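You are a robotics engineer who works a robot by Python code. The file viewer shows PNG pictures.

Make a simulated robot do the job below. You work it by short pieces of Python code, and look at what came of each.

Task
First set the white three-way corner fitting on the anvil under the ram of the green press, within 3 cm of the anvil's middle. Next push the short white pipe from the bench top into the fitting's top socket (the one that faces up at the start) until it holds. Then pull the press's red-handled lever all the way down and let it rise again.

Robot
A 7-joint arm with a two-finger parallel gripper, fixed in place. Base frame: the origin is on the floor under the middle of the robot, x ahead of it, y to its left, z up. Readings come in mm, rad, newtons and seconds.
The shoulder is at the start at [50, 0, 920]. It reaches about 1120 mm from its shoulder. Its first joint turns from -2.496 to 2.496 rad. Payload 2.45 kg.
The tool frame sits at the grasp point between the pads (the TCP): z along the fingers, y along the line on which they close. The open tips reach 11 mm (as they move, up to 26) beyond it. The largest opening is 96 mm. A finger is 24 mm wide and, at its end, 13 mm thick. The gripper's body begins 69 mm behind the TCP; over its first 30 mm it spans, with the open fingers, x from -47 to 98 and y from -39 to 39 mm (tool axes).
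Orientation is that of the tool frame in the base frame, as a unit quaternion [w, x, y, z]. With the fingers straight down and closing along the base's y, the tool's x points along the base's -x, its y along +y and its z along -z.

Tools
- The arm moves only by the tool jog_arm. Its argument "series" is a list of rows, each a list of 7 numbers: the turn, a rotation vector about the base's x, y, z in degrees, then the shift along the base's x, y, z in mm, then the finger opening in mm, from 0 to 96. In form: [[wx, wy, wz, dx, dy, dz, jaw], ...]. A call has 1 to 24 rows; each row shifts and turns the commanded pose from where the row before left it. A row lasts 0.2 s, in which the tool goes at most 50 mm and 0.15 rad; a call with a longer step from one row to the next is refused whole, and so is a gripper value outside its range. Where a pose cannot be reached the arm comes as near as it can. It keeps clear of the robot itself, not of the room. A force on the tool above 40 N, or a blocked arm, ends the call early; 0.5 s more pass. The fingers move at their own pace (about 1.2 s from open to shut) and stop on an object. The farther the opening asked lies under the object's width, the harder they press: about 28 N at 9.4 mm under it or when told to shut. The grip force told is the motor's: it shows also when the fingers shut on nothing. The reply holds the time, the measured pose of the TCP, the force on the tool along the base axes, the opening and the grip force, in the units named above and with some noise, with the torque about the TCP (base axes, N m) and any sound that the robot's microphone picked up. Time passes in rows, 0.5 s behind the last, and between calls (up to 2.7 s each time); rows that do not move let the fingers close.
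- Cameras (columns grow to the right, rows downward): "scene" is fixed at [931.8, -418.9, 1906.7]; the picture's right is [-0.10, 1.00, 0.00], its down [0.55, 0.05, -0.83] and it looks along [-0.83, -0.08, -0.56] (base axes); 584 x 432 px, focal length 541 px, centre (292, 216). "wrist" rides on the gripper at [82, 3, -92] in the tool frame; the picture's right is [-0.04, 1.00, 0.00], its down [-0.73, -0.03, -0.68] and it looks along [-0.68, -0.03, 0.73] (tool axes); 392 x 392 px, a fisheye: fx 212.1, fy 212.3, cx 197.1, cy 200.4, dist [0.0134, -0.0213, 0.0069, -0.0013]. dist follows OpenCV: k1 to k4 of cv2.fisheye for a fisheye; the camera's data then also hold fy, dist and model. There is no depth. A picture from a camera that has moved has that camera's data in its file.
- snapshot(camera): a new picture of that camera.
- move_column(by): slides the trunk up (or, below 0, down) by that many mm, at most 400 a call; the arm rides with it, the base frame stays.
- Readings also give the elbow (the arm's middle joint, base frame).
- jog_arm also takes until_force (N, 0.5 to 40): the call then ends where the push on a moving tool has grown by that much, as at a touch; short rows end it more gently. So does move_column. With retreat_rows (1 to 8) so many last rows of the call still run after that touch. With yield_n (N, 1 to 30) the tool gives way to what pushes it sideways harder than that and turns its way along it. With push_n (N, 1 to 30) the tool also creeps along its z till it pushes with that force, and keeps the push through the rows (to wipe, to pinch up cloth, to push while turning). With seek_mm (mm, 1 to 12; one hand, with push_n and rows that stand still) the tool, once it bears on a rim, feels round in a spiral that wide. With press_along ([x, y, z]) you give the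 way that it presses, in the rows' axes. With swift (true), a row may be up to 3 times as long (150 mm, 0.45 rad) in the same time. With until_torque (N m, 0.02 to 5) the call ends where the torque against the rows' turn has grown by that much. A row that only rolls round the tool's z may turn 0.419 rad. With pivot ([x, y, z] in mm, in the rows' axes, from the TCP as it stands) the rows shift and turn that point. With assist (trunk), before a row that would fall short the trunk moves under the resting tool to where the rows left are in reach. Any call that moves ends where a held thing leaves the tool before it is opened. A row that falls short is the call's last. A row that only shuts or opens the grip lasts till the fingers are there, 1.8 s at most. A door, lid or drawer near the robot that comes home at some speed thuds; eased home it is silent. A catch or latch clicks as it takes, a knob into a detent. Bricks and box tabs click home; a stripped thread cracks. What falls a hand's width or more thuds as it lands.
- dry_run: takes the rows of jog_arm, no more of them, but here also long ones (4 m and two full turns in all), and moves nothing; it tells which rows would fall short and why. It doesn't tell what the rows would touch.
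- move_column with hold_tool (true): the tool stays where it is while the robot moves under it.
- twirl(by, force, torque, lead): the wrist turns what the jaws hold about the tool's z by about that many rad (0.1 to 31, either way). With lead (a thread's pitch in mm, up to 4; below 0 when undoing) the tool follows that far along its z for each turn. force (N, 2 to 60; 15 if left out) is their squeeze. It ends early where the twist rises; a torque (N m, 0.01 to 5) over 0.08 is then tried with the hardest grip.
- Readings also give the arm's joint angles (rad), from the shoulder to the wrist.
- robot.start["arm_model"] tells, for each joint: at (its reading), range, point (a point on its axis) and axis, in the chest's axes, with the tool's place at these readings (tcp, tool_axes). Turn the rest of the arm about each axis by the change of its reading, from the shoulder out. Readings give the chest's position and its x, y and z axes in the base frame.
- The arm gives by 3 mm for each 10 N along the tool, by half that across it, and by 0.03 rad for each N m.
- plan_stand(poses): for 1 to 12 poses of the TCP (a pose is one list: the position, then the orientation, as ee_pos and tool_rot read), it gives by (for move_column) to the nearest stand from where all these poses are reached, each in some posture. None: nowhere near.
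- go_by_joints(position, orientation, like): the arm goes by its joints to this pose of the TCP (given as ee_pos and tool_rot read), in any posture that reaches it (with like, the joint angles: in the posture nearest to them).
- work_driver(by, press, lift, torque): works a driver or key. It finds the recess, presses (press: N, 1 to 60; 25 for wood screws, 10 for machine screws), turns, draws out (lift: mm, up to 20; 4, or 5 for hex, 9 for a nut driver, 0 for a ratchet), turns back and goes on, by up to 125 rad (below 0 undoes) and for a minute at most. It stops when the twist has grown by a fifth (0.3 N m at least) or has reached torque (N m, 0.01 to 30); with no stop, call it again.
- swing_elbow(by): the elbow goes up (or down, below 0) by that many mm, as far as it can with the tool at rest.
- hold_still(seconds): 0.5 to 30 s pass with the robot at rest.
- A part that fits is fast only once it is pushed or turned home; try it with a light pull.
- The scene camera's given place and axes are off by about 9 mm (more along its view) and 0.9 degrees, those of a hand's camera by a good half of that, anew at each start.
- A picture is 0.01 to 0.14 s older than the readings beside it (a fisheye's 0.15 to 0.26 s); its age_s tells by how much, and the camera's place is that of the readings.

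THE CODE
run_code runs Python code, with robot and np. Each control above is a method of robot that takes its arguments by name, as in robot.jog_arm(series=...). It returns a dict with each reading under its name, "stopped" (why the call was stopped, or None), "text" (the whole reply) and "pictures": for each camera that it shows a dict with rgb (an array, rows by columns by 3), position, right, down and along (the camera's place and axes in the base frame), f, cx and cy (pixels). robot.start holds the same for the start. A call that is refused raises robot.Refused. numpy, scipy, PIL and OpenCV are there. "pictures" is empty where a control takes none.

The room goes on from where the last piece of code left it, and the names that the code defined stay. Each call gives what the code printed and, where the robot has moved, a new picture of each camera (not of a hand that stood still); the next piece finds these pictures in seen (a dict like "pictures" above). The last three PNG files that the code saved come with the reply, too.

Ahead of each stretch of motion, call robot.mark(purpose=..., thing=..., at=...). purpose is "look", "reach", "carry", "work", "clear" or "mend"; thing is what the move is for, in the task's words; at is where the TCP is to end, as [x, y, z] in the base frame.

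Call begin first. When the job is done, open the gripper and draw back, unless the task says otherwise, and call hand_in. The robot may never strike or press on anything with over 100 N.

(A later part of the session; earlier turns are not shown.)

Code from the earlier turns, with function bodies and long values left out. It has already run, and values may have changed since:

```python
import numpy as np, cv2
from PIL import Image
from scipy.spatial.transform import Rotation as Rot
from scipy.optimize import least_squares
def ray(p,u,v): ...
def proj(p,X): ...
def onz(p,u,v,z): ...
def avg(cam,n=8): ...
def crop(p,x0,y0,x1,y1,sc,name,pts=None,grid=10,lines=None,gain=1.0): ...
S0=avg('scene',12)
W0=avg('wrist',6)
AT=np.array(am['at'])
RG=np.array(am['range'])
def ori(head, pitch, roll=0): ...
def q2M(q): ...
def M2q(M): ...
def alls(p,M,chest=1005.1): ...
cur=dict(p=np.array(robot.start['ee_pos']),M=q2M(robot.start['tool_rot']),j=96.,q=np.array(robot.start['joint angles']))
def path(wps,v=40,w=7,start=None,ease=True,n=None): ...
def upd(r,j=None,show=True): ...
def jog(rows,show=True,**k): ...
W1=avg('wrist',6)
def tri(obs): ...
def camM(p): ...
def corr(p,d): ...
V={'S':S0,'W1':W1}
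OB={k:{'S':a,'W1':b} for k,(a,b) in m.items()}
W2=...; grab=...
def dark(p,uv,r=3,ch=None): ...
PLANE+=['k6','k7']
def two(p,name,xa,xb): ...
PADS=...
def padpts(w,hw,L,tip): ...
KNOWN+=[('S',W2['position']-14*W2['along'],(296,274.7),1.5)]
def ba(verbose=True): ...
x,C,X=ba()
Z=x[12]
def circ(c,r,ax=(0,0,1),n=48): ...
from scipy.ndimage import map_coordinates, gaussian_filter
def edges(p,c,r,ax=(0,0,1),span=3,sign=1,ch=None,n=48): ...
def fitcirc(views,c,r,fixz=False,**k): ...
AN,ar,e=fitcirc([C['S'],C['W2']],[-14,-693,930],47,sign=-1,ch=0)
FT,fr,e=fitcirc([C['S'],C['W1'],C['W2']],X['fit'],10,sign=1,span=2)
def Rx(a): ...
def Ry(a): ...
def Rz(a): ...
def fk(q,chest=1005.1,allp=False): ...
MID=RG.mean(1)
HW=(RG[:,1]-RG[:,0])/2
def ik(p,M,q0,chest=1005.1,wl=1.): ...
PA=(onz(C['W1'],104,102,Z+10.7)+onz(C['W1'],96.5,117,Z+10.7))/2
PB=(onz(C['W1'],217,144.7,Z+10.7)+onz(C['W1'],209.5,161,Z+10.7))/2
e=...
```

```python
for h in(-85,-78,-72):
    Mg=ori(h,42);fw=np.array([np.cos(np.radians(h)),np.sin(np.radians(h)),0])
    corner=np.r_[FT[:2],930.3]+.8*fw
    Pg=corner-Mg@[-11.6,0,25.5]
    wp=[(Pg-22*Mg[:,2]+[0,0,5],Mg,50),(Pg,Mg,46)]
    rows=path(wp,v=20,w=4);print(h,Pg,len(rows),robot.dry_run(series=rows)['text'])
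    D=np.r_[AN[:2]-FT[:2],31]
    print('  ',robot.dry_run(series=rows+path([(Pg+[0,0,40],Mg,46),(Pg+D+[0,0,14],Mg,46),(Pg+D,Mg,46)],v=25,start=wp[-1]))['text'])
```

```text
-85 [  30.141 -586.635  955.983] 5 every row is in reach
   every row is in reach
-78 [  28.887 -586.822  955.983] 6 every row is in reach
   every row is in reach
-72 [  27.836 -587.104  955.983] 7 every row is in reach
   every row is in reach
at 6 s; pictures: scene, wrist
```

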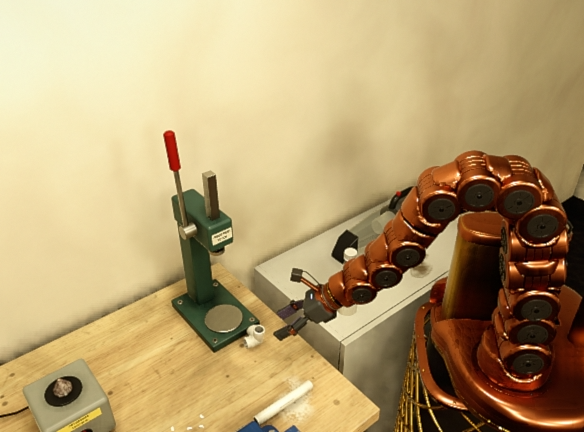

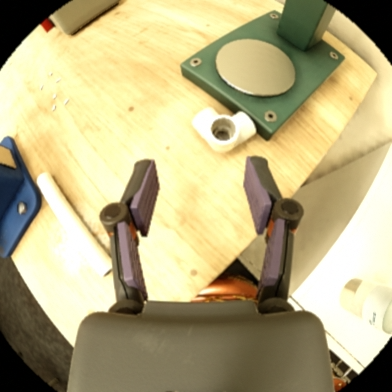

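```python
h=-76
Mg=ori(h,42);fw=np.array([np.cos(np.radians(h)),np.sin(np.radians(h)),0])
corner=np.r_[FT[:2],930.3]+.8*fw
Pg=corner-Mg@[-11.6,0,25.5]
robot.mark(purpose='reach',thing='white three-way corner fitting',at=Pg.tolist())
pre=Pg-26*Mg[:,2]+[0,0,8];print(pre)
r=jog(path([(pre,Mg,48)],v=20,w=4))
def hp(M): return np.degrees([np.arctan2(M[1,2],M[0,2]),-np.arcsin(M[2,2]),np.arcsin(M[2,1])])
print(hp(cur['M']))
W3=grab()
c3=corr(W3,x[6:12])
print(fitcirc([c3],FT,fr,fixz=True,sign=1,span=3),fitcirc([c3,C['W2'],C['W1']],FT,fr,sign=1,span=3))
crop(W3,0,0,392,392,3,'a.png',grid=20,lines=[proj(c3,circ(FT,fr)),proj(c3,circ(AN,ar))],pts=proj(c3,list(X.values())))
```

```text
[  23.859 -568.156  981.381]
time_s: 7.4 | ee_pos: [23.1, -567.6, 982.2] | tool_rot: [0.251, 0.719, -0.563, 0.321] | ft_force: [-0.2, 0.1, -0.3] | torque: [0.01, 0.02, 0.01] | gripper_width: 48.1 | gripper_force: 0.1 | joint angles: [1.754, 0.113, 0.124, 0.581, -0.66, -0.11, -3.03] | elbow: [-39.3, -264.3, 1346.1] | joints allow a turn about the tool's z of: [6.283, -1.222] | trunk travel left (down, up): [-580.0, 60.0] | chest position: [0.8, -0.2, 1004.7] | chest axes: [[1.0, 0.0, 0.0], [0.0, 1.0, 0.0], [0.0, 0.0, 1.0]] 
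STOP: None
[-76.085  41.906  -0.029]
(array([  28.845, -598.185,  945.011]), np.float64(10.6785711484846), np.float64(0.21018155428552227)) (array([  30.499, -598.02 ,  943.155]), np.float64(11.09748043013302), np.float64(0.48277150097952304))
at 7 s; pictures: scene, wrist, a.png
```

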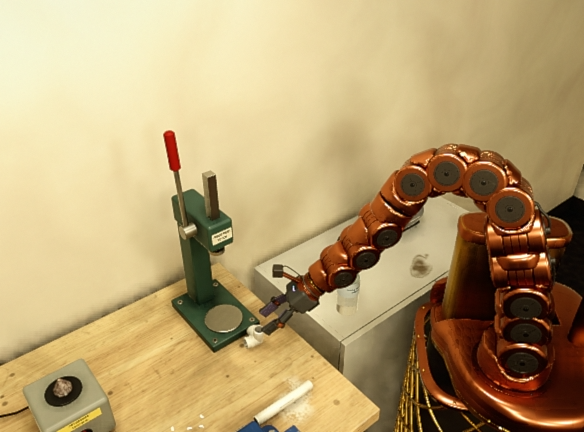

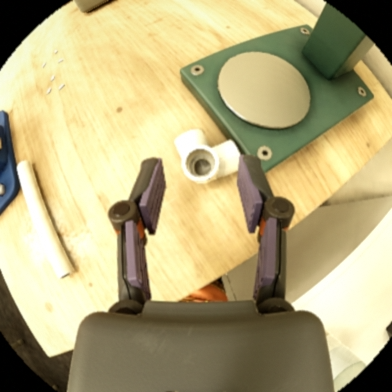

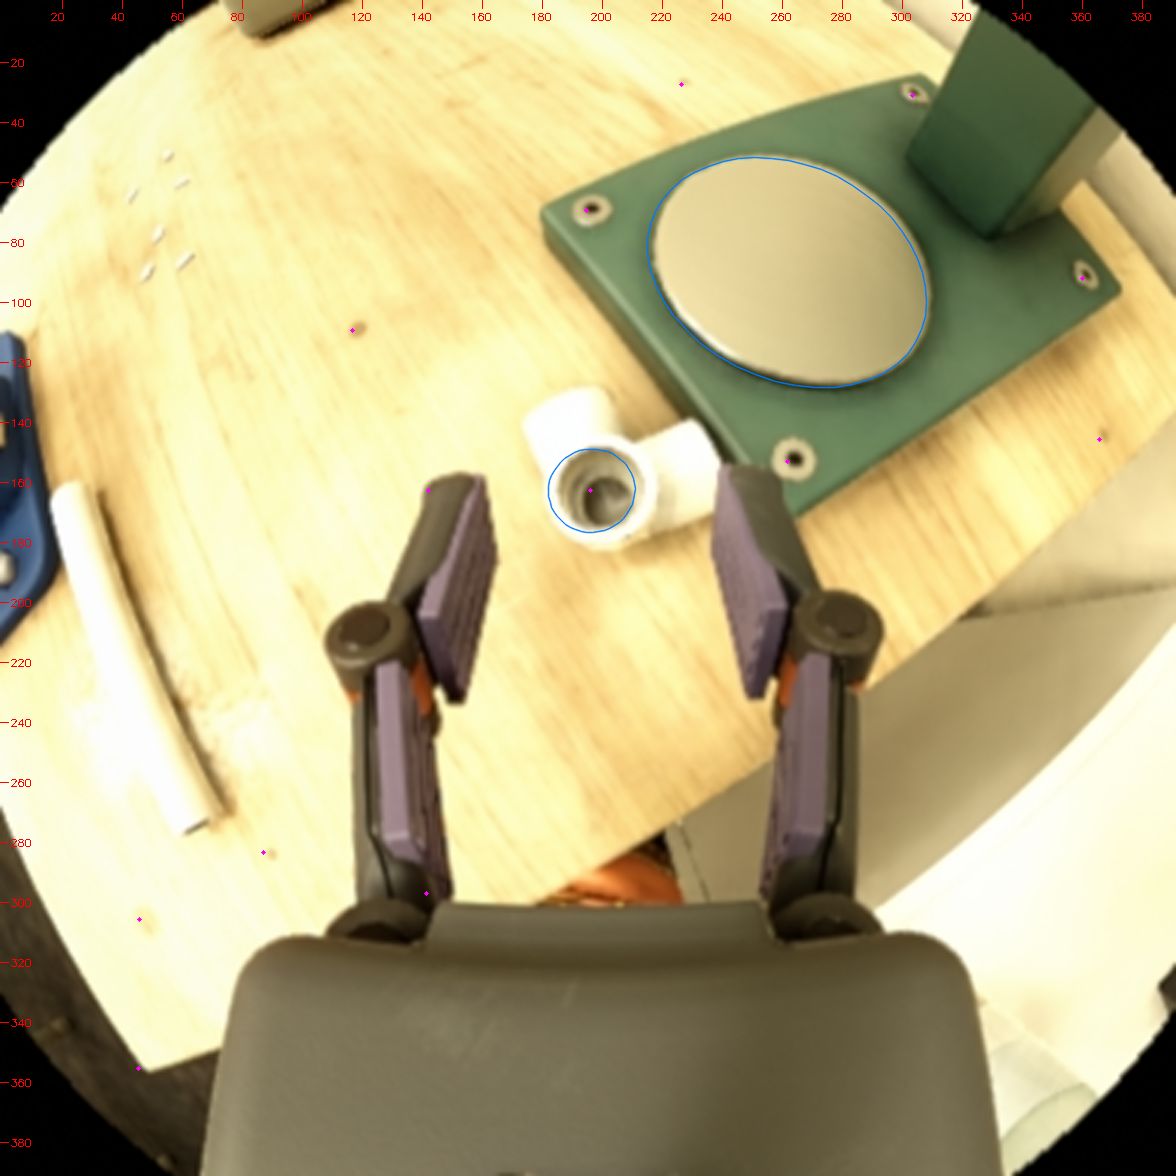

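```python
FTg=np.array([29.0,-598.0,946])
corner=np.r_[FTg[:2],930.0]+.8*fw
Pg=corner-Mg@[-11.6,0,25.5];print(Pg)
rows=path([(Pg,Mg,44)],v=14,w=4,start=(pre,Mg,48))
r=jog(rows)
W4=grab(4);c4=corr(W4,x[6:12]);ft=fitcirc([c4],FTg,fr,fixz=True,sign=1,span=3);print(ft,cur['M'].T@(ft[0]-cur['p']))
crop(W4,120,130,290,260,6,'a.png',lines=[proj(c4,circ(ft[0],ft[1]))])
S4=avg('scene',4);crop(S4,225,285,315,365,10,'b.png')
```

```text
[  26.487 -587.92   955.683]
time_s: 8.6 | ee_pos: [24.9, -587.2, 958.4] | tool_rot: [0.252, 0.719, -0.563, 0.32] | ft_force: [-0.5, 0.2, -0.8] | torque: [-0.04, -0.01, 0.04] | gripper_width: 45.2 | gripper_force: 0.1 | joint angles: [1.756, 0.145, 0.03, 0.569, -0.728, -0.148, -2.817] | elbow: [-15.4, -299.5, 1327.8] | joints allow a turn about the tool's z of: [6.283, -1.222] | trunk travel left (down, up): [-580.0, 60.0] | chest position: [0.1, 0.5, 1004.8] | chest axes: [[1.0, 0.0, 0.0001], [0.0, 1.0, 0.0], [-0.0001, 0.0, 1.0]] 
STOP: None
(array([  30.371, -596.652,  946.   ]), np.float64(10.763149595719021), np.float64(0.209939570131952)) [-2.216 -3.079 16.082]
at 9 s; pictures: scene, wrist, a.png, b.png
```

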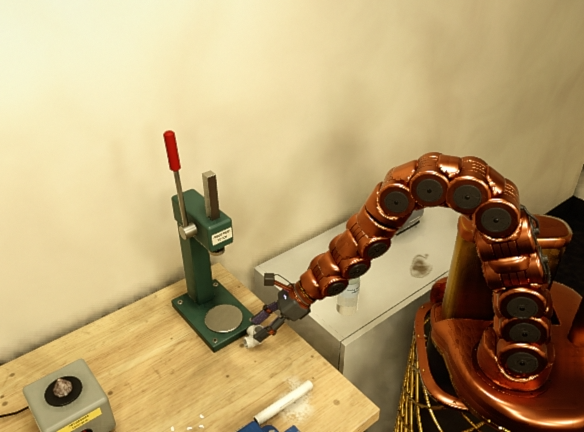

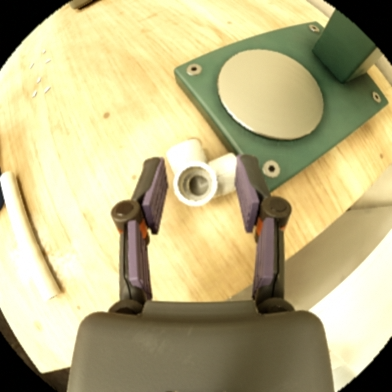

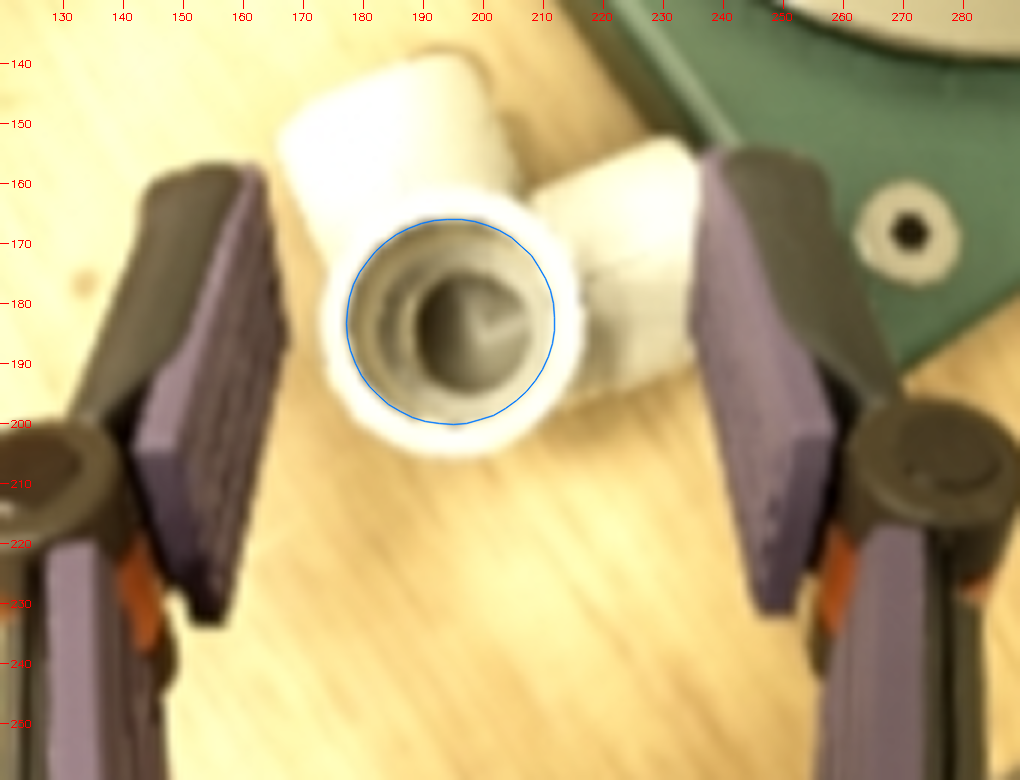

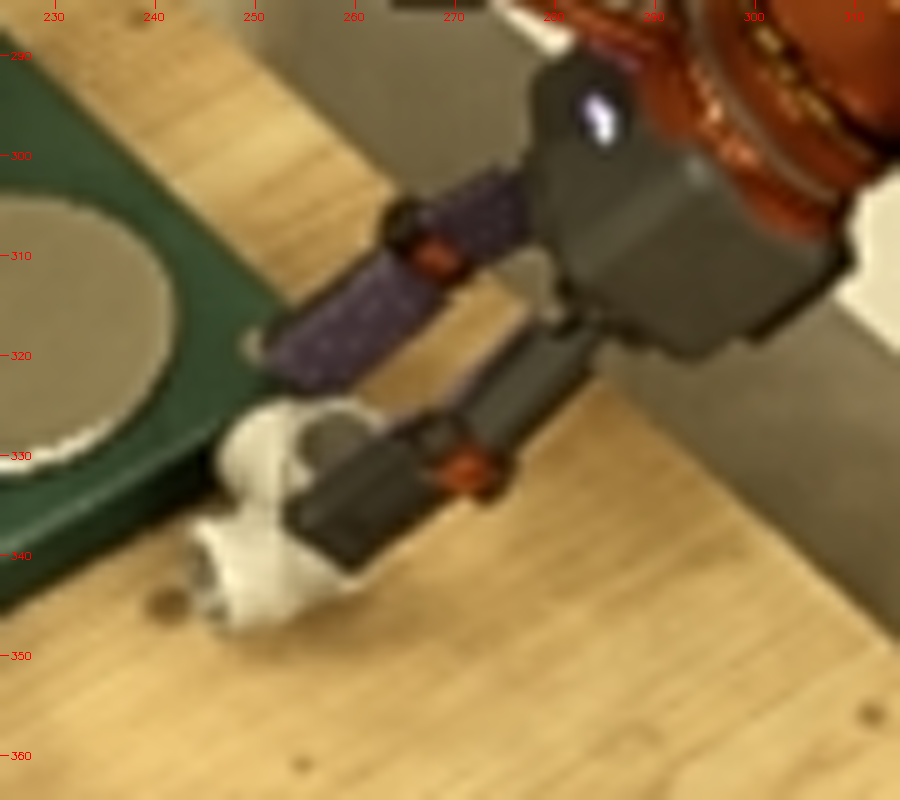

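```python
p0=robot.start['pictures']['wrist']
CT=W0['tM'].T@(p0['position']-W0['tp']);CR=W0['tM'].T@camM(p0);print(CT,CR)
pr=cur['r']['pictures'];print(pr.keys())
if 'wrist' in pr: print(cur['M'].T@(pr['wrist']['position']-cur['p']),pr['wrist']['position'])
for i in range(4):
    r_=robot.snapshot(camera='wrist');p=r_['pictures']['wrist'];print(list(r_.keys()),p['position'],p['along'],cur['M'].T@(p['position']-cur['p']))
for W in(W0,W1,W2,W3,W4): print(W['tM'].T@(W['position']-W['tp']))
```

```text
[ 81.6     2.715 -92.506] [[-0.04  -0.734 -0.677]
 [ 0.999 -0.031 -0.025]
 [-0.003 -0.678  0.735]]
dict_keys([])
['stopped', 'text', 'taken', 'pictures'] [  18.7 -575.  1079.6] [ 0.049 -0.084 -0.995] [ 81.267   3.355 -90.89 ]
['stopped', 'text', 'taken', 'pictures'] [  18.7 -575.  1079.6] [ 0.049 -0.084 -0.995] [ 81.267   3.355 -90.89 ]
['stopped', 'text', 'taken', 'pictures'] [  18.7 -575.  1079.6] [ 0.049 -0.084 -0.995] [ 81.267   3.355 -90.89 ]
['stopped', 'text', 'taken', 'pictures'] [  18.7 -575.  1079.6] [ 0.049 -0.084 -0.995] [ 81.267   3.355 -90.89 ]
[ 81.6     2.715 -92.506]
[ 82.58    1.027 -91.642]
[ 81.447   2.865 -92.545]
[ 81.965   4.338 -91.629]
[ 81.267   3.355 -90.89 ]
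at 9 s; pictures: none, as the robot has not moved
```

```python
def settp(p):
    M=Rot.from_matrix(camM(p)@CR.T).as_matrix();p['tM']=M;p['tp']=p['position']-M@CT;return p
for W in(W1,W2,W3,W4): settp(W);print(W['tp'],hp(W['tM']))
def grab(n=5):
    p=settp(avg('wrist',n));p['w']=cur['r']['gripper_width'];cur['p']=p['tp'].copy();cur['M']=p['tM'].copy();print('settled',p['tp'],hp(p['tM']));return p
def addview(nm,W,names):
    V[nm]=W;c=corr(W,x[6:12])
    for n in names:
        uv=proj(c,X[n])[0];r_={'k5':5,'b1':5,'b2':4,'b3':3,'b4':3}.get(n,4)
        OB[n][nm]=dark(W,dark(W,uv,r_),r_ if n not in('b3','b4') else 2)
addview('W3',W3,['k2','k5','k6','k7','b1','b2']);addview('W4',W4,['k4','k5','k7','b1','b2'])
OB['fit']['W3']=tuple(proj(c3,[28.845,-598.185,945.011])[0]);OB['fit']['W4']=tuple(proj(c4,ft[0])[0])
x,C,X=ba();Z=x[12]
AN,ar,e=fitcirc([C[k] for k in('S','W2','W3','W4')],AN,47,sign=-1,ch=0);print('anvil',AN,ar,e)
FT,fr,e=fitcirc([C[k] for k in('S','W1','W2','W3','W4')],X['fit'],10.8,sign=1,span=2);print('fit',FT,fr,e)
print(W4['tM'].T@(FT-W4['tp']))
```

```text
[ 171.136 -450.537 1041.048] [-110.365   62.084    0.188]
[  49.509 -529.012  998.393] [-87.751  40.075  -1.279]
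[  21.663 -568.703  981.865] [-76.019  41.983  -0.001]
[  24.992 -588.072  957.073] [-76.092  41.976  -0.131]
cost 60.45207304141041 
 [ -0.636  -0.572  -0.326   0.074   3.568 -11.458   0.186  -0.289  -0.271  -1.047  -0.253   5.372 896.368  11.511  42.815   1.504  11.219  19.567
  23.72 ] 
 [0.167 0.161 0.131 3.766 3.746 4.473 0.116 0.157 0.097 0.362 0.579 1.031 1.37  0.159 0.443 0.674 0.818 0.885 0.913]
k1 [ 183.9 -402.3  896.4] {'S': [-0.0, 0.0], 'W1': [0.0, 0.0]}
k2 [ 123.5 -459.   896.4] {'S': [0.1, 0.1], 'W1': [0.4, 0.0], 'W3': [-0.1, -0.2]}
k3 [  60.3 -465.4  896.4] {'S': [0.2, 0.2], 'W1': [0.2, 0.1], 'W2': [-0.1, -0.2]}
k4 [  89.6 -599.6  896.4] {'S': [0.0, 0.1], 'W1': [-0.1, -0.1], 'W2': [0.1, -0.0], 'W4': [-0.1, 0.1]}
k5 [ 139.1 -656.5  896.4] {'S': [-0.0, 0.0], 'W1': [-0.0, -0.1], 'W2': [0.1, 0.1], 'W3': [0.0, -0.2], 'W4': [-0.1, 0.1]}
corner [ 190.7 -308.2  896.3] {'S': [-0.1, -0.2], 'W1': [-0.1, 0.2]}
fit [  31.  -597.7  943.9] {'S': [0.0, 0.0], 'W1': [-0.0, -0.1], 'W2': [0.2, 0.0], 'W3': [-0.4, 0.3], 'W4': [0.2, -0.2]}
b1 [ -21.5 -624.9  923. ] {'S': [0.2, -0.1], 'W1': [-0.2, -0.0], 'W2': [-0.0, 0.2], 'W3': [-0.3, 0.1], 'W4': [0.3, -0.2]}
b2 [  56.8 -702.7  923.2] {'S': [-0.0, -0.0], 'W2': [-0.0, 0.0], 'W3': [0.1, 0.0], 'W4': [-0.1, -0.1]}
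b3 [ -64.2 -824.6  923.4] {'S': [0.0, 0.1], 'W2': [0.1, -0.1]}
b4 [-142.4 -746.2  923.5] {'S': [-0.0, -0.1], 'W2': [-0.1, 0.1]}
k6 [-167.8 -688.4  896.4] {'S': [-0.1, -0.1], 'W2': [-0.1, -0.0], 'W3': [-0.0, 0.1]}
k7 [  39.5 -819.5  896.4] {'S': [-0.1, -0.1], 'W2': [-0.1, 0.0], 'W3': [0.2, 0.1], 'W4': [-0.2, 0.1]}
anvil [ -14.362 -696.215  927.499] 48.32657571038261 0.26129807542080924
fit [  30.937 -597.692  943.784] 10.923053067546658 0.28569975178496493
[-2.689 -3.45  16.893]
at 9 s; pictures: none, as the robot has not moved
```

```python
d=cur['M']@[0,-3.2,0]+[0,0,-2.6]
print(cur['p']+d)
rows=[[0,0,0,*d,40],[0,0,0,0,0,0,34],[0,0,0,0,0,0,16]]
r=jog(rows)
W5=grab();c5=corr(W5,x[6:12]);ft=fitcirc([c5],FT,fr,fixz=True,sign=1,span=3);print(ft,cur['M'].T@(ft[0]-cur['p']))
crop(W5,120,130,290,260,6,'a.png',lines=[proj(c5,circ(ft[0],ft[1]))])
S5=avg('scene',4);crop(S5,225,285,315,365,10,'b.png')
```

```text
[  28.007 -586.435  955.793]
time_s: 9.9 | ee_pos: [28.6, -587.5, 955.3] | tool_rot: [0.252, 0.718, -0.564, 0.321] | ft_force: [1.0, -0.3, 1.3] | mean force: [0.3, 0.08, 0.55] | torque: [-0.01, 0.02, -0.01] | gripper_width: 28.8 | gripper_force: 27.8 | joint angles: [1.756, 0.145, -0.005, 0.571, -0.726, -0.162, -2.761] | elbow: [-6.2, -301.5, 1329.6] | joints allow a turn about the tool's z of: [6.283, -1.222] | trunk travel left (down, up): [-580.0, 60.0] | chest position: [0.1, 0.4, 1004.3] | chest axes: [[1.0, 0.0, 0.0001], [0.0, 1.0, 0.0], [-0.0001, 0.0, 1.0]] 
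STOP: None
settled [  29.362 -587.601  954.297] [-76.009  41.872  -0.076]
(array([  32.019, -597.295,  943.784]), np.float64(11.271643592001423), np.float64(0.13620047811751104)) [-1.121 -0.233 14.5  ]
at 10 s; pictures: scene, wrist, a.png, b.png
```

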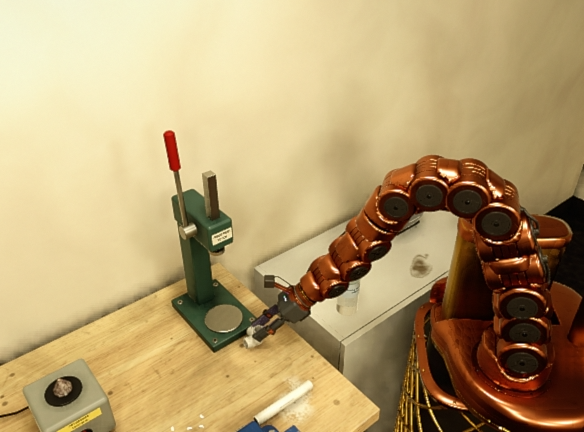

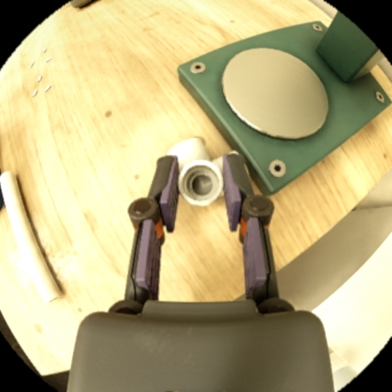

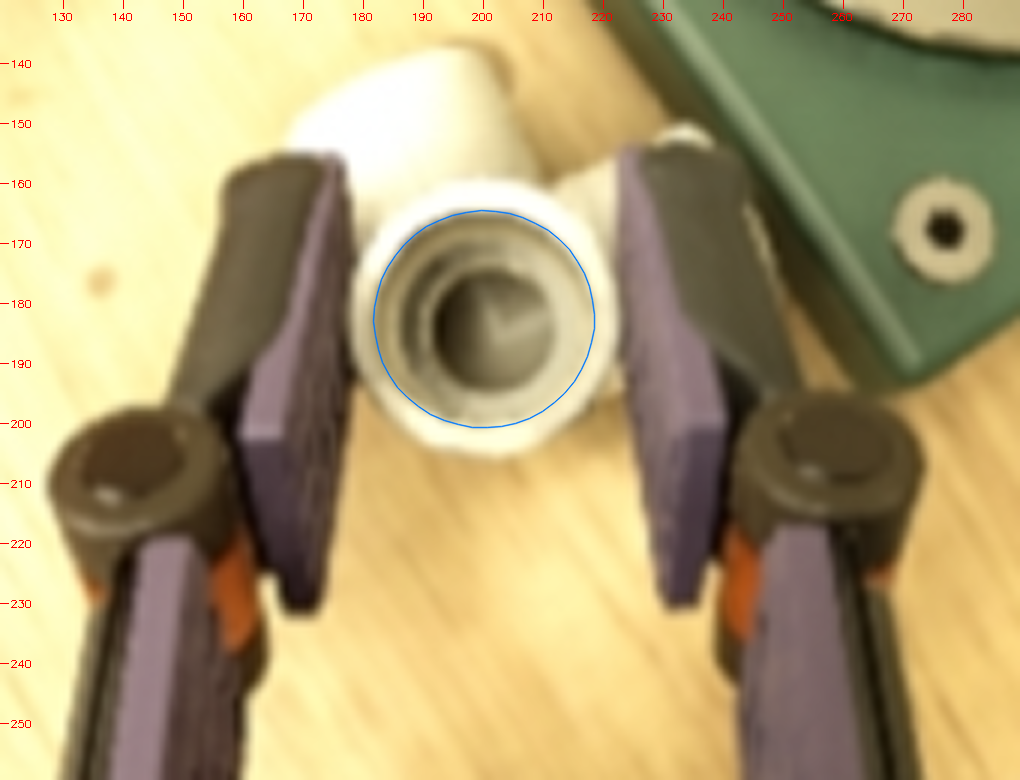

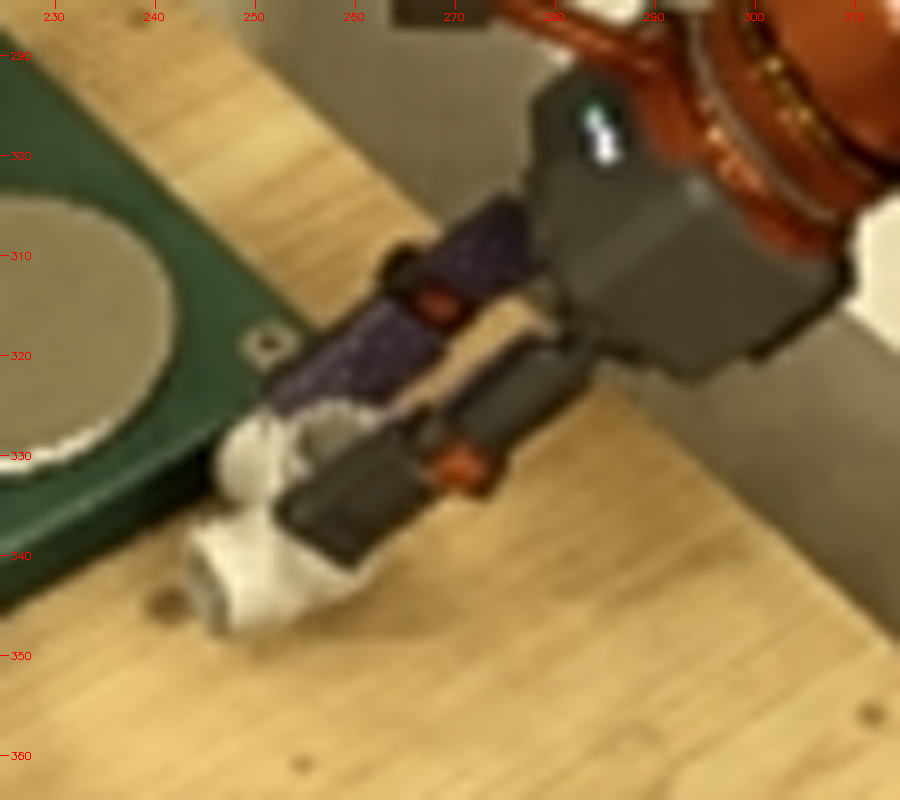

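```python
cmd=dict(p=Pg+d,M=Mg,j=16.)
CS=C['S']
def sc(S): q=dict(CS);q['rgb']=S['rgb'];return q
sv=X['b2']-X['b1']+X['b3']-X['b4'];fv=X['b1']-X['b4']+X['b2']-X['b3']
print(np.degrees(np.arctan2(sv[1],sv[0])),np.degrees(np.arctan2(fv[1],fv[0])))
Fv=np.array([1,1,0])/2**.5;Sv=np.array([1,-1,0])/2**.5;Uv=np.array([0,0,1.])
def PW(f,s,h): return AN+f*Fv+s*Sv+h*Uv
def PL(P): d=np.array(P)-AN;return np.stack([d@Fv,d@Sv,d@Uv],-1)
for n in('b1','b2','b3','b4'):print(PL(X[n]))
def ons(p,u,v,s):
    d=ray(p,u,v);o=p['position'];return o+d*(s-(o-AN)@Sv)/(d@Sv)
def box(o,M,lo,hi):
    c=[o+M@np.array([(lo,hi)[i][0],(lo,hi)[j][1],(lo,hi)[k][2]]) for i in(0,1) for j in(0,1) for k in(0,1)]
    return [np.array([c[a],c[b]]) for a in range(8) for b in range(a+1,8) if bin(a^b).count('1')==1]
PM=np.c_[Fv,Sv,Uv]
L=[circ(PW(0,0,215),19.5),circ(PW(0,0,225),19.5)]+box(AN,PM,[-140,-35,245],[35,35,315])+box(AN,PM,[-10,-10,315],[10,10,418])
crop(sc(S0),160,160,245,270,10,'a.png',lines=[proj(CS,l) for l in L])
crop(sc(S0),195,230,240,265,22,'c.png',grid=5)
L=box(W5['position'],camM(W5),[-11,-11,-25],[11,11,-3])
crop(sc(S5),235,245,305,305,14,'b.png',lines=[proj(CS,l) for l in L])
print(AN,W5['position'])
```

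```text
-44.936920194813524 45.1421583314199
[ 45.401 -55.426  -4.497]
[45.794 54.906 -4.269]
[-126.018   55.502   -4.139]
[-125.869  -55.171   -3.976]
[ -14.362 -696.215  927.499] [  23.1 -574.3 1076.8]
at 10 s; pictures: a.png, c.png, b.png
```

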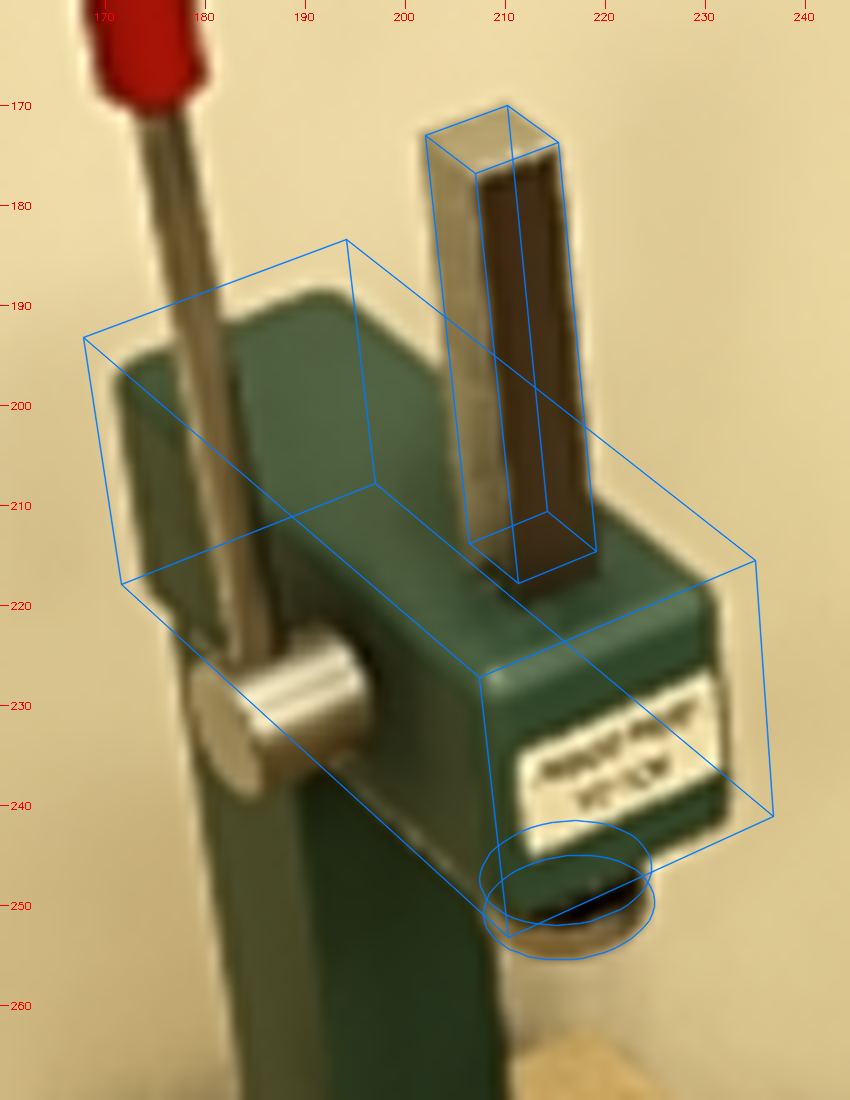

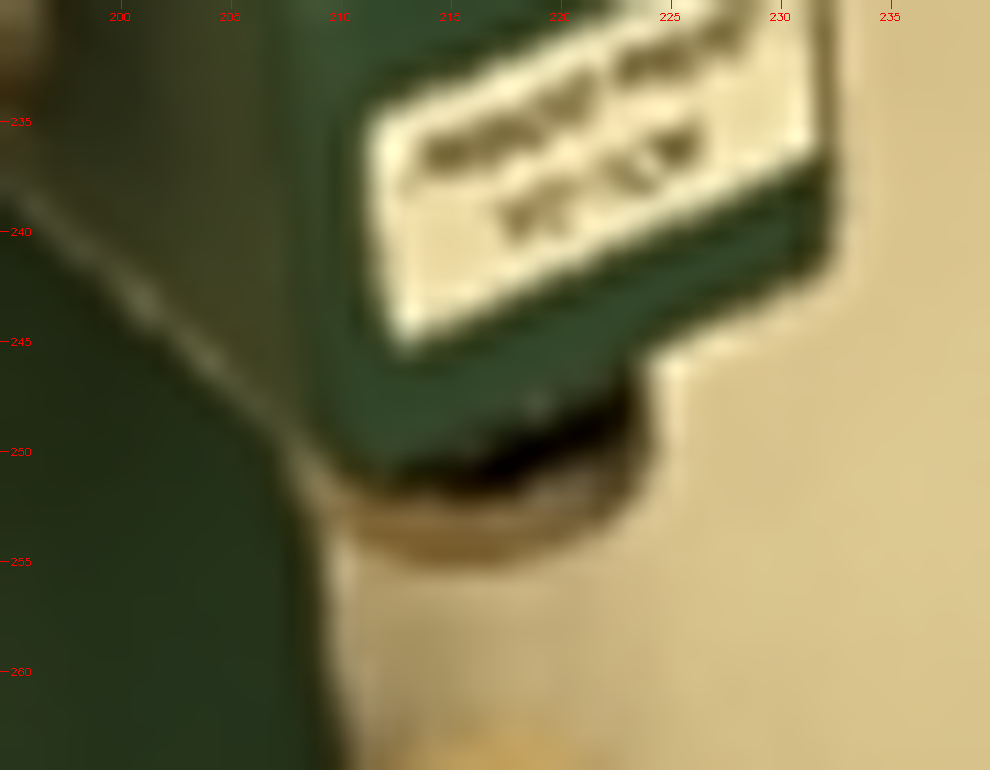

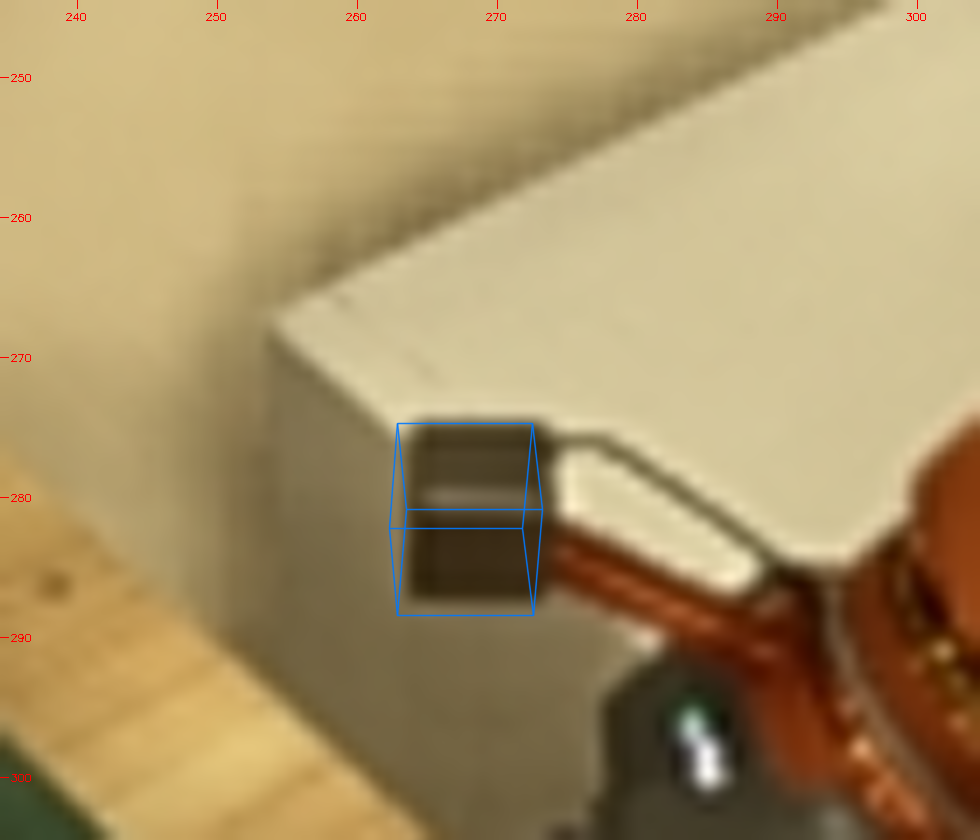

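```python
Fb=W5['tM'].T@(np.array([32,-597.3,Z])-W5['tp'])
def fp(bottom,pitch): M=ori(h,pitch);return (bottom-M@Fb,M,16.)
def go(wps,v=40,w=7,ease=True,n=None,dry=False,extra=[],**k):
    rows=path(wps,v=v,w=w,start=(cmd['p'],cmd['M'],cmd['j']),ease=ease,n=n)+extra
    if dry: return len(rows),robot.dry_run(series=rows)['text']
    r=jog(rows,**k);cmd.update(p=np.array(wps[-1][0],float),M=wps[-1][1],j=rows[-1][6])
    if r['stopped'] or 'out of reach' in r['text']: cmd.update(p=cur['p'].copy(),M=cur['M'].copy())
    print('cmd',cmd['p'],hp(cmd['M']));return r
b0=np.array([32,-597.3,Z]);tgt=AN-4.5*fw
wps=[fp(b0+[0,0,22]+3*Fv,40),fp(b0+[0,0,46]-6*Fv,37),fp(AN-22*fw+[8,8,20],36),fp(tgt-4*fw+[0,0,6],41)]
d=go(wps,v=22,dry=True);print(d)
if 'every' in d[1]:
    robot.mark(purpose='carry',thing='white three-way corner fitting',at=fp(tgt,42)[0].tolist())
    go(wps,v=22)
    W6=grab();c6=corr(W6,x[6:12]);S6=avg('scene',4)
    print(fitcirc([c6],AN,ar,fixz=True,sign=-1,ch=0))
    crop(W6,0,0,392,392,3,'a.png',grid=20,lines=[proj(c6,circ(AN,ar))],pts=proj(c6,list(X.values())))
    crop(S6,175,225,285,350,8,'b.png')
```

```text
(8, 'every row is in reach')
time_s: 12.0 | ee_pos: [-21.2, -676.0, 992.6] | tool_rot: [0.259, 0.716, -0.559, 0.328] | ft_force: [-0.7, -0.2, 0.0] | torque: [0.03, 0.0, 0.02] | gripper_width: 28.8 | gripper_force: 27.9 | joint angles: [1.803, 0.194, 0.03, 0.456, -1.443, -0.113, -2.091] | elbow: [-42.3, -335.9, 1325.9] | joints allow a turn about the tool's z of: [5.061, -1.396] | trunk travel left (down, up): [-580.0, 60.0] | chest position: [0.1, 0.4, 1004.7] | chest axes: [[1.0, -0.0001, 0.0], [0.0001, 1.0, 0.0001], [0.0, -0.0001, 1.0]] 
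STOP: None
cmd [ -19.208 -677.399  991.268] [-76.  41.  -0.]
settled [ -19.717 -677.945  992.58 ] [-76.173  40.793   0.136]
(array([ -13.683, -697.199,  927.499]), np.float64(47.84500351382715), np.float64(0.23219860810509396))
at 12 s; pictures: scene, wrist, a.png, b.png
```

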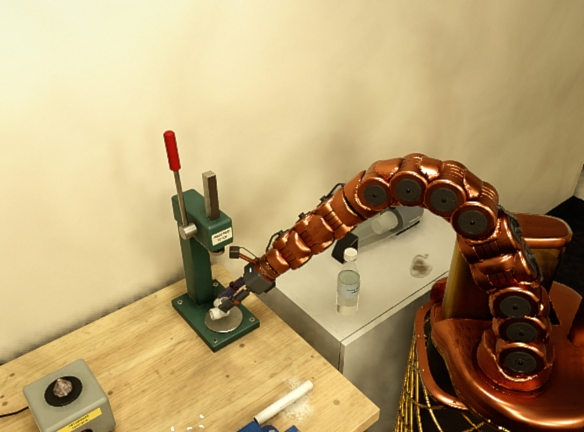

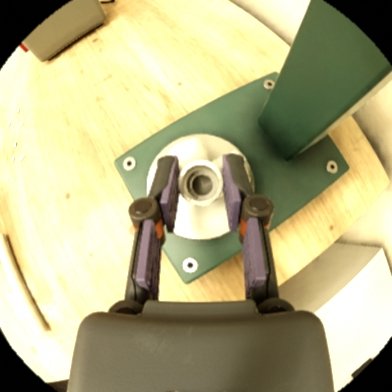

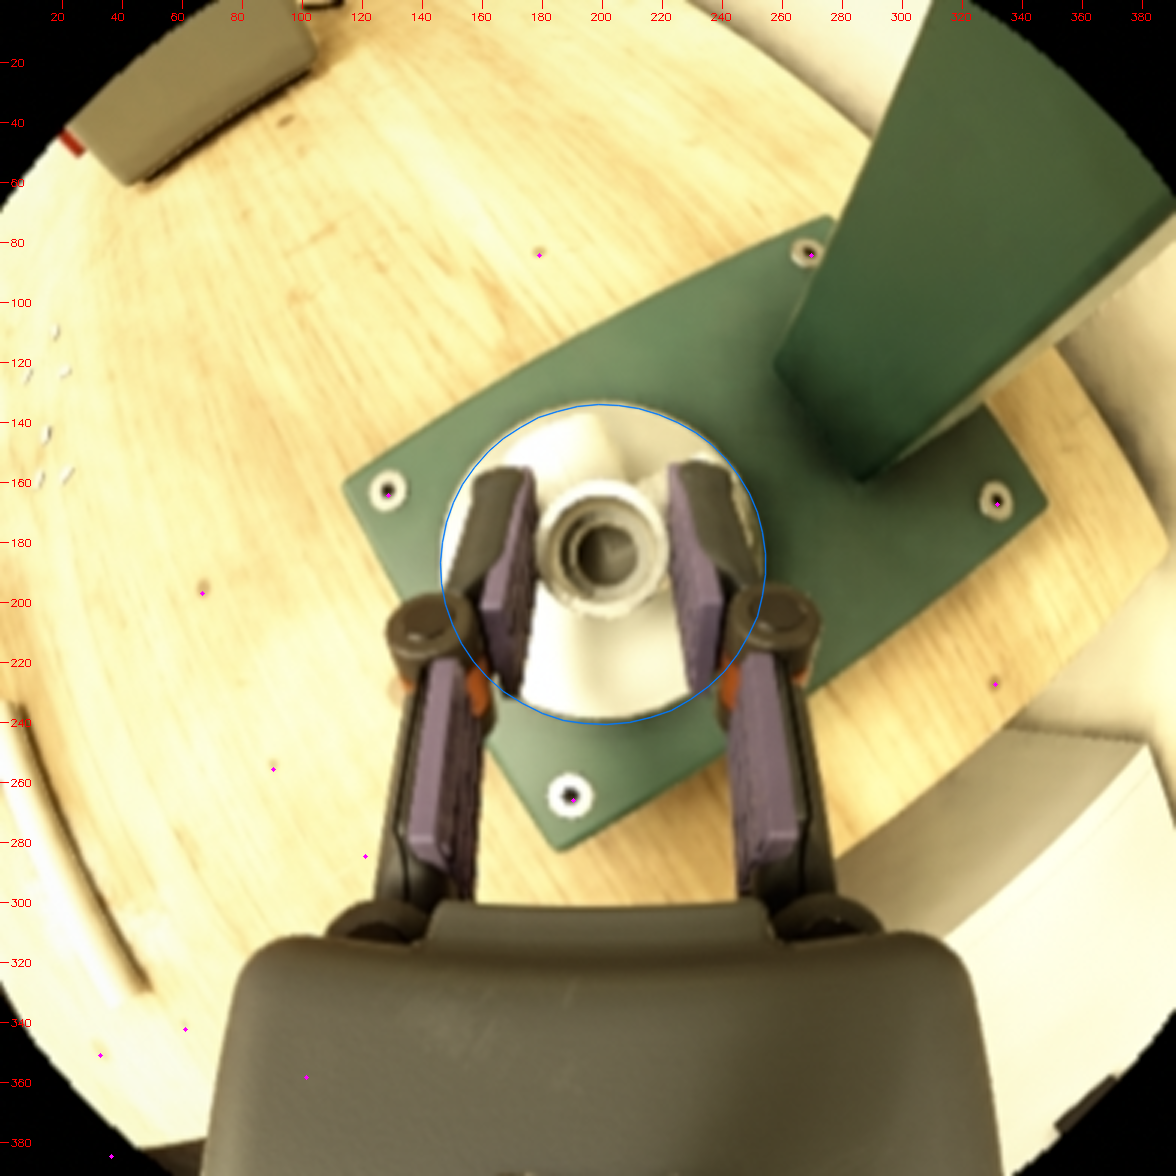

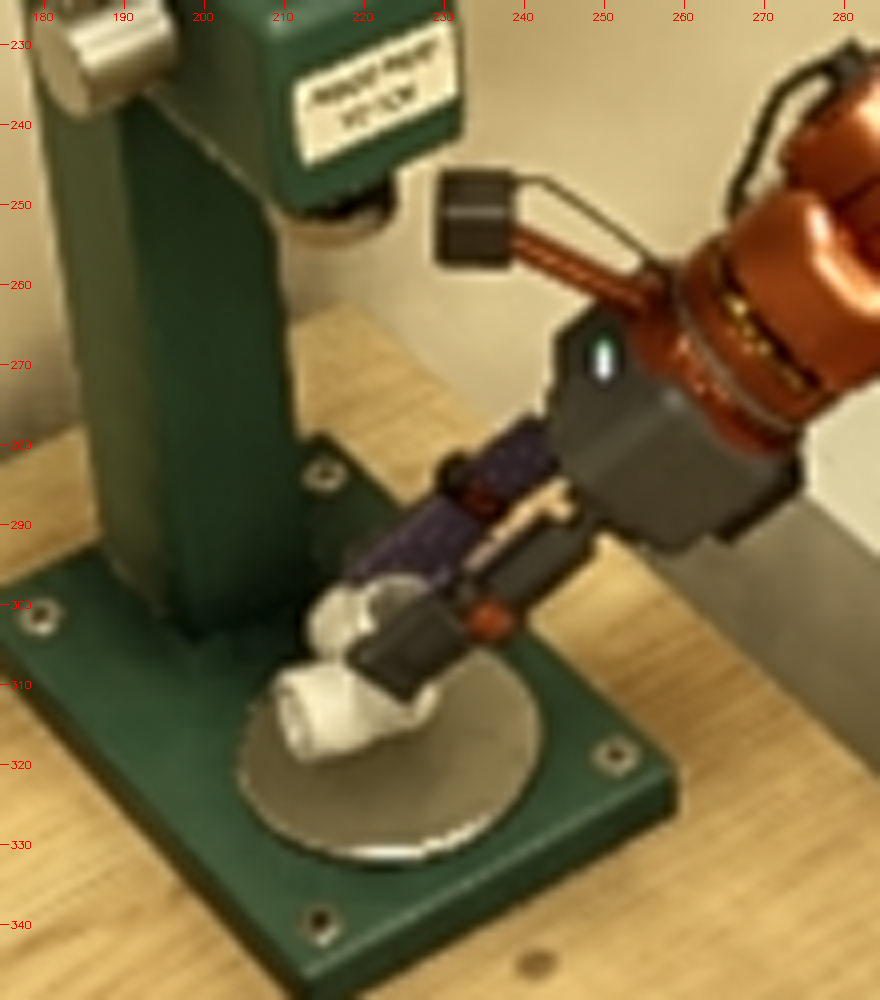

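```python
tgt=np.array([-13.9,-696.9,927.5])-3.5*fw
wps=[fp(tgt+[0,0,1.5],41.9),fp(tgt+[0,0,-4],41.9)]
r=go(wps,v=2,ease=False,until_force=3)
W7=grab();print('bottom',cur['p']+cur['M']@Fb)
S7=avg('scene',4);crop(S7,175,225,285,350,8,'b.png')
```

```text
time_s: 13.9 | ee_pos: [-18.8, -683.9, 987.0] | tool_rot: [0.251, 0.719, -0.562, 0.322] | ft_force: [1.2, 0.3, 0.7] | torque: [0.04, 0.01, -0.03] | gripper_width: 28.8 | gripper_force: 29.0 | joint angles: [1.81, 0.202, 0.007, 0.447, -1.491, -0.117, -2.007] | elbow: [-38.7, -347.1, 1321.0] | joints allow a turn about the tool's z of: [4.887, -1.396] | trunk travel left (down, up): [-580.0, 60.0] | chest position: [0.1, 0.4, 1004.7] | chest axes: [[1.0, 0.0, 0.0001], [0.0, 1.0, 0.0001], [-0.0001, -0.0001, 1.0]] | stopped in row 7: the force on the tool changed by as much as was asked; the commanded pose now lies on the row's line, as far along as the tool got 
STOP: stopped in row 7: the force on the tool changed by as much as was asked; the commanded pose now lies on the row's line, as far along as the tool got
cmd [ -18.8 -683.9  987. ] [-75.949  41.794  -0.057]
settled [ -17.773 -684.471  987.14 ] [-75.754  41.715  -0.142]
bottom [ -14.999 -694.3    929.24 ]
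at 14 s; pictures: scene, wrist, b.png
```

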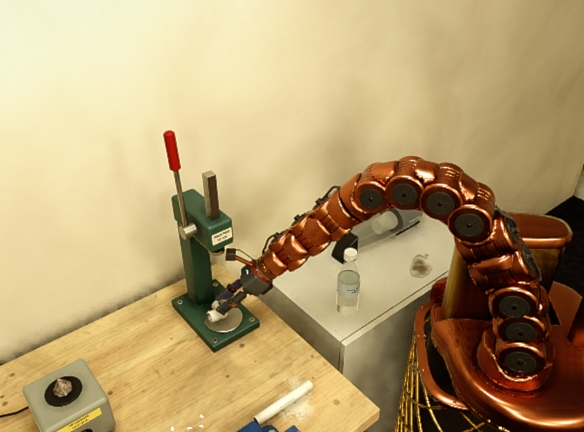

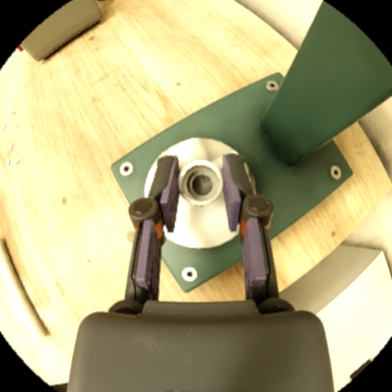

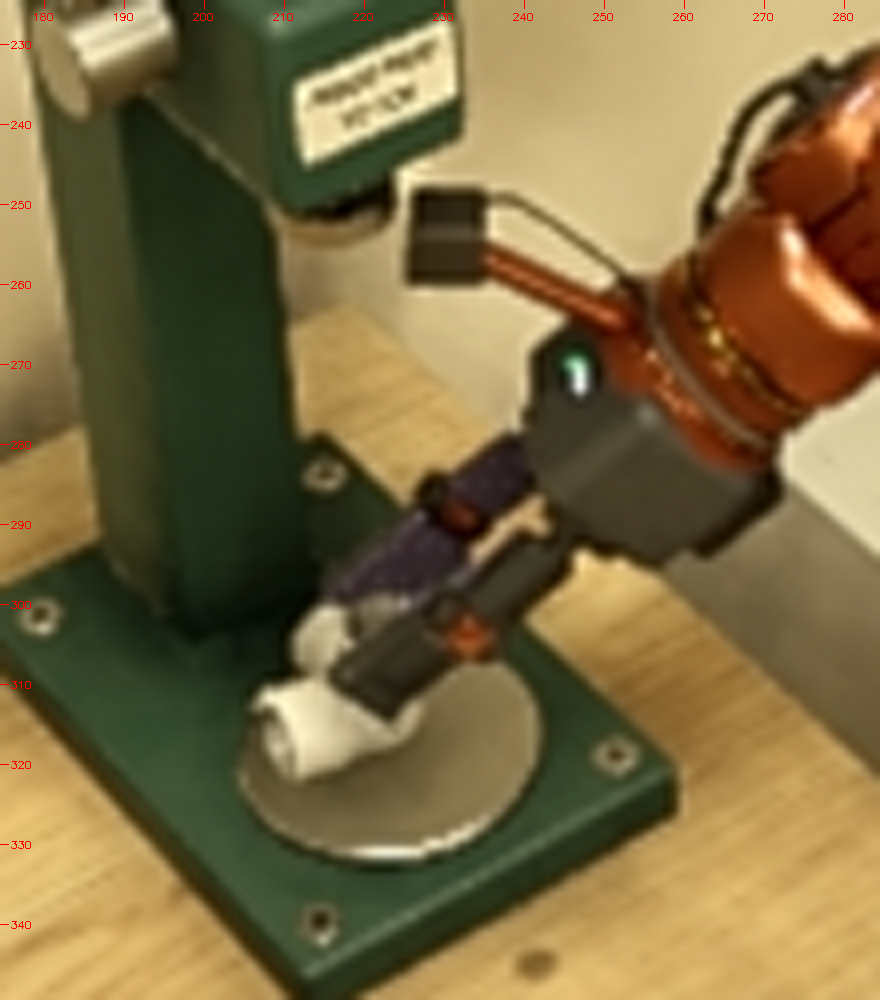

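```python
addview('W6',W6,['k4','k5','k6','k7','b1','b2','b3','b4'])
x,C,X=ba(False);Z=x[12];CS=C['S']
AN,ar,e=fitcirc([C[k] for k in('S','W2','W3','W4','W6')],AN,47,sign=-1,ch=0);print('anvil',AN,ar,e)
PA=(onz(C['W1'],104,102,Z+10.7)+onz(C['W1'],96.5,117,Z+10.7))/2;PB=(onz(C['W1'],217,144.7,Z+10.7)+onz(C['W1'],209.5,161,Z+10.7))/2
print(PA,PB,np.linalg.norm(PA-PB),np.degrees(np.arctan2(*(PA-PB)[1::-1])))
print('vise body',tri([(CS,(253,420)),(C['W1'],(52,124))]),'jaw',tri([(CS,(293.5,424.5)),(C['W1'],(24,224))]),'base',onz(C['W1'],108,138,Z+10))
print('bottle base',tri([(CS,(347,310)),(C['W2'],(346,290))]),'cab',tri([(CS,(343,343)),(C['W1'],(332,151))]))
ua=(PA-PB)/np.linalg.norm(PA-PB);hpipe=np.degrees(np.arctan2(ua[1],ua[0]))
Mp=ori(hpipe,90);Pp=PB+58*ua;Pp[2]=926.5
p=cmd['p']
out=[(p-26*fw+[0,0,10],ori(-76,41),50),(p-62*fw+[22,0,28],ori(-68,44),52),(np.array([90,-565,1020.]),ori(-50,64),56),(Pp+[-8,-4,66],ori(hpipe,86),56),(Pp+[0,0,38],Mp,52)]
print(go(out,v=30,dry=True))
def sim(rows,q=None,st=None,ch=1005.):
    q=cur['q'].copy() if q is None else q;p,M=(cmd['p'].copy(),cmd['M'].copy()) if st is None else st
    for r_ in rows:
        M=Rot.from_rotvec(np.radians(r_[:3])).as_matrix()@M;p=p+r_[3:6];q,e=ik(p,M,q,ch,wl=.1);print(p.round(0),hp(M).round(0),q.round(2),round(e,1))
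    return q
q=sim(path(out,v=30,start=(cmd['p'],cmd['M'],50)))
```

```text
cost 67.2883519863367 
 [ -0.663  -0.566  -0.365  -0.307   2.697 -14.095   0.189  -0.413  -0.342  -0.772  -0.097   5.379 895.924  11.489  42.78    1.396  11.017  19.332
  23.482] 
 [0.153 0.148 0.122 3.55  3.526 3.556 0.104 0.134 0.088 0.313 0.566 1.017 1.227 0.157 0.435 0.656 0.806 0.869 0.896]
anvil [ -13.974 -696.174  927.569] 48.21295564829204 0.2920973498404826
[ 258.343 -571.154  906.624] [ 150.274 -463.715  906.624] 152.38791700234034 -44.832606817914936
vise body (array([ 295.641, -566.512,  964.006]), [[0.1, 0.0], [-0.1, -0.1]]) jaw (array([ 334.471, -481.52 , 1018.8  ]), [[-0.2, -0.0], [0.1, 0.3]]) base [ 262.43  -532.251  905.924]
bottle base (array([-214.403, -383.972,  784.909]), [[-0.9, 1.5], [2.1, 1.4]]) cab (array([ -63.212, -390.905,  814.42 ]), [[-0.4, 0.4], [0.6, 0.4]])
(12, 'every row is in reach')
[ -24. -670.  992.] [-76.  41.  -0.] [ 1.83  0.19  0.01  0.46 -1.45 -0.12 -2.07] 0.0
[ -22. -643. 1006.] [-73.  42.   0.] [ 1.86  0.17 -0.    0.48 -1.56 -0.14 -2.01] 0.0
[  -9. -620. 1015.] [-67.  45.   0.] [ 1.9   0.15 -0.03  0.48 -1.75 -0.17 -1.86] 0.0
[  11. -603. 1018.] [-63.  50.   1.] [ 1.89  0.14 -0.07  0.47 -1.94 -0.2  -1.67] 0.0
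[  39. -589. 1019.] [-59.  55.   1.] [ 1.85  0.13 -0.1   0.46 -2.11 -0.22 -1.49] 0.0
[  69. -576. 1020.] [-54.  60.   0.] [ 1.79  0.13 -0.11  0.45 -2.27 -0.24 -1.34] 0.0
[  96. -561. 1020.] [-50.  65.   0.] [ 1.73  0.13 -0.12  0.43 -2.42 -0.27 -1.2 ] 0.0
[ 125. -544. 1017.] [-49.  71.   0.] [ 1.65  0.13 -0.13  0.42 -2.55 -0.29 -1.03] 0.0
[ 153. -526. 1009.] [-48.  77.   0.] [ 1.57  0.14 -0.13  0.41 -2.67 -0.31 -0.88] 0.0
[ 176. -513.  999.] [-46.  83.   0.] [ 1.49  0.15 -0.13  0.4  -2.78 -0.33 -0.75] 0.0
[ 188. -506.  981.] [-45.  88.   0.] [ 1.44  0.17 -0.13  0.39 -2.86 -0.35 -0.66] 0.0
[ 191. -505.  964.] [-68.  90.   0.] [ 1.44  0.18 -0.14  0.38 -2.86 -0.35 -0.64] 0.0
at 14 s; pictures: scene, wrist
```

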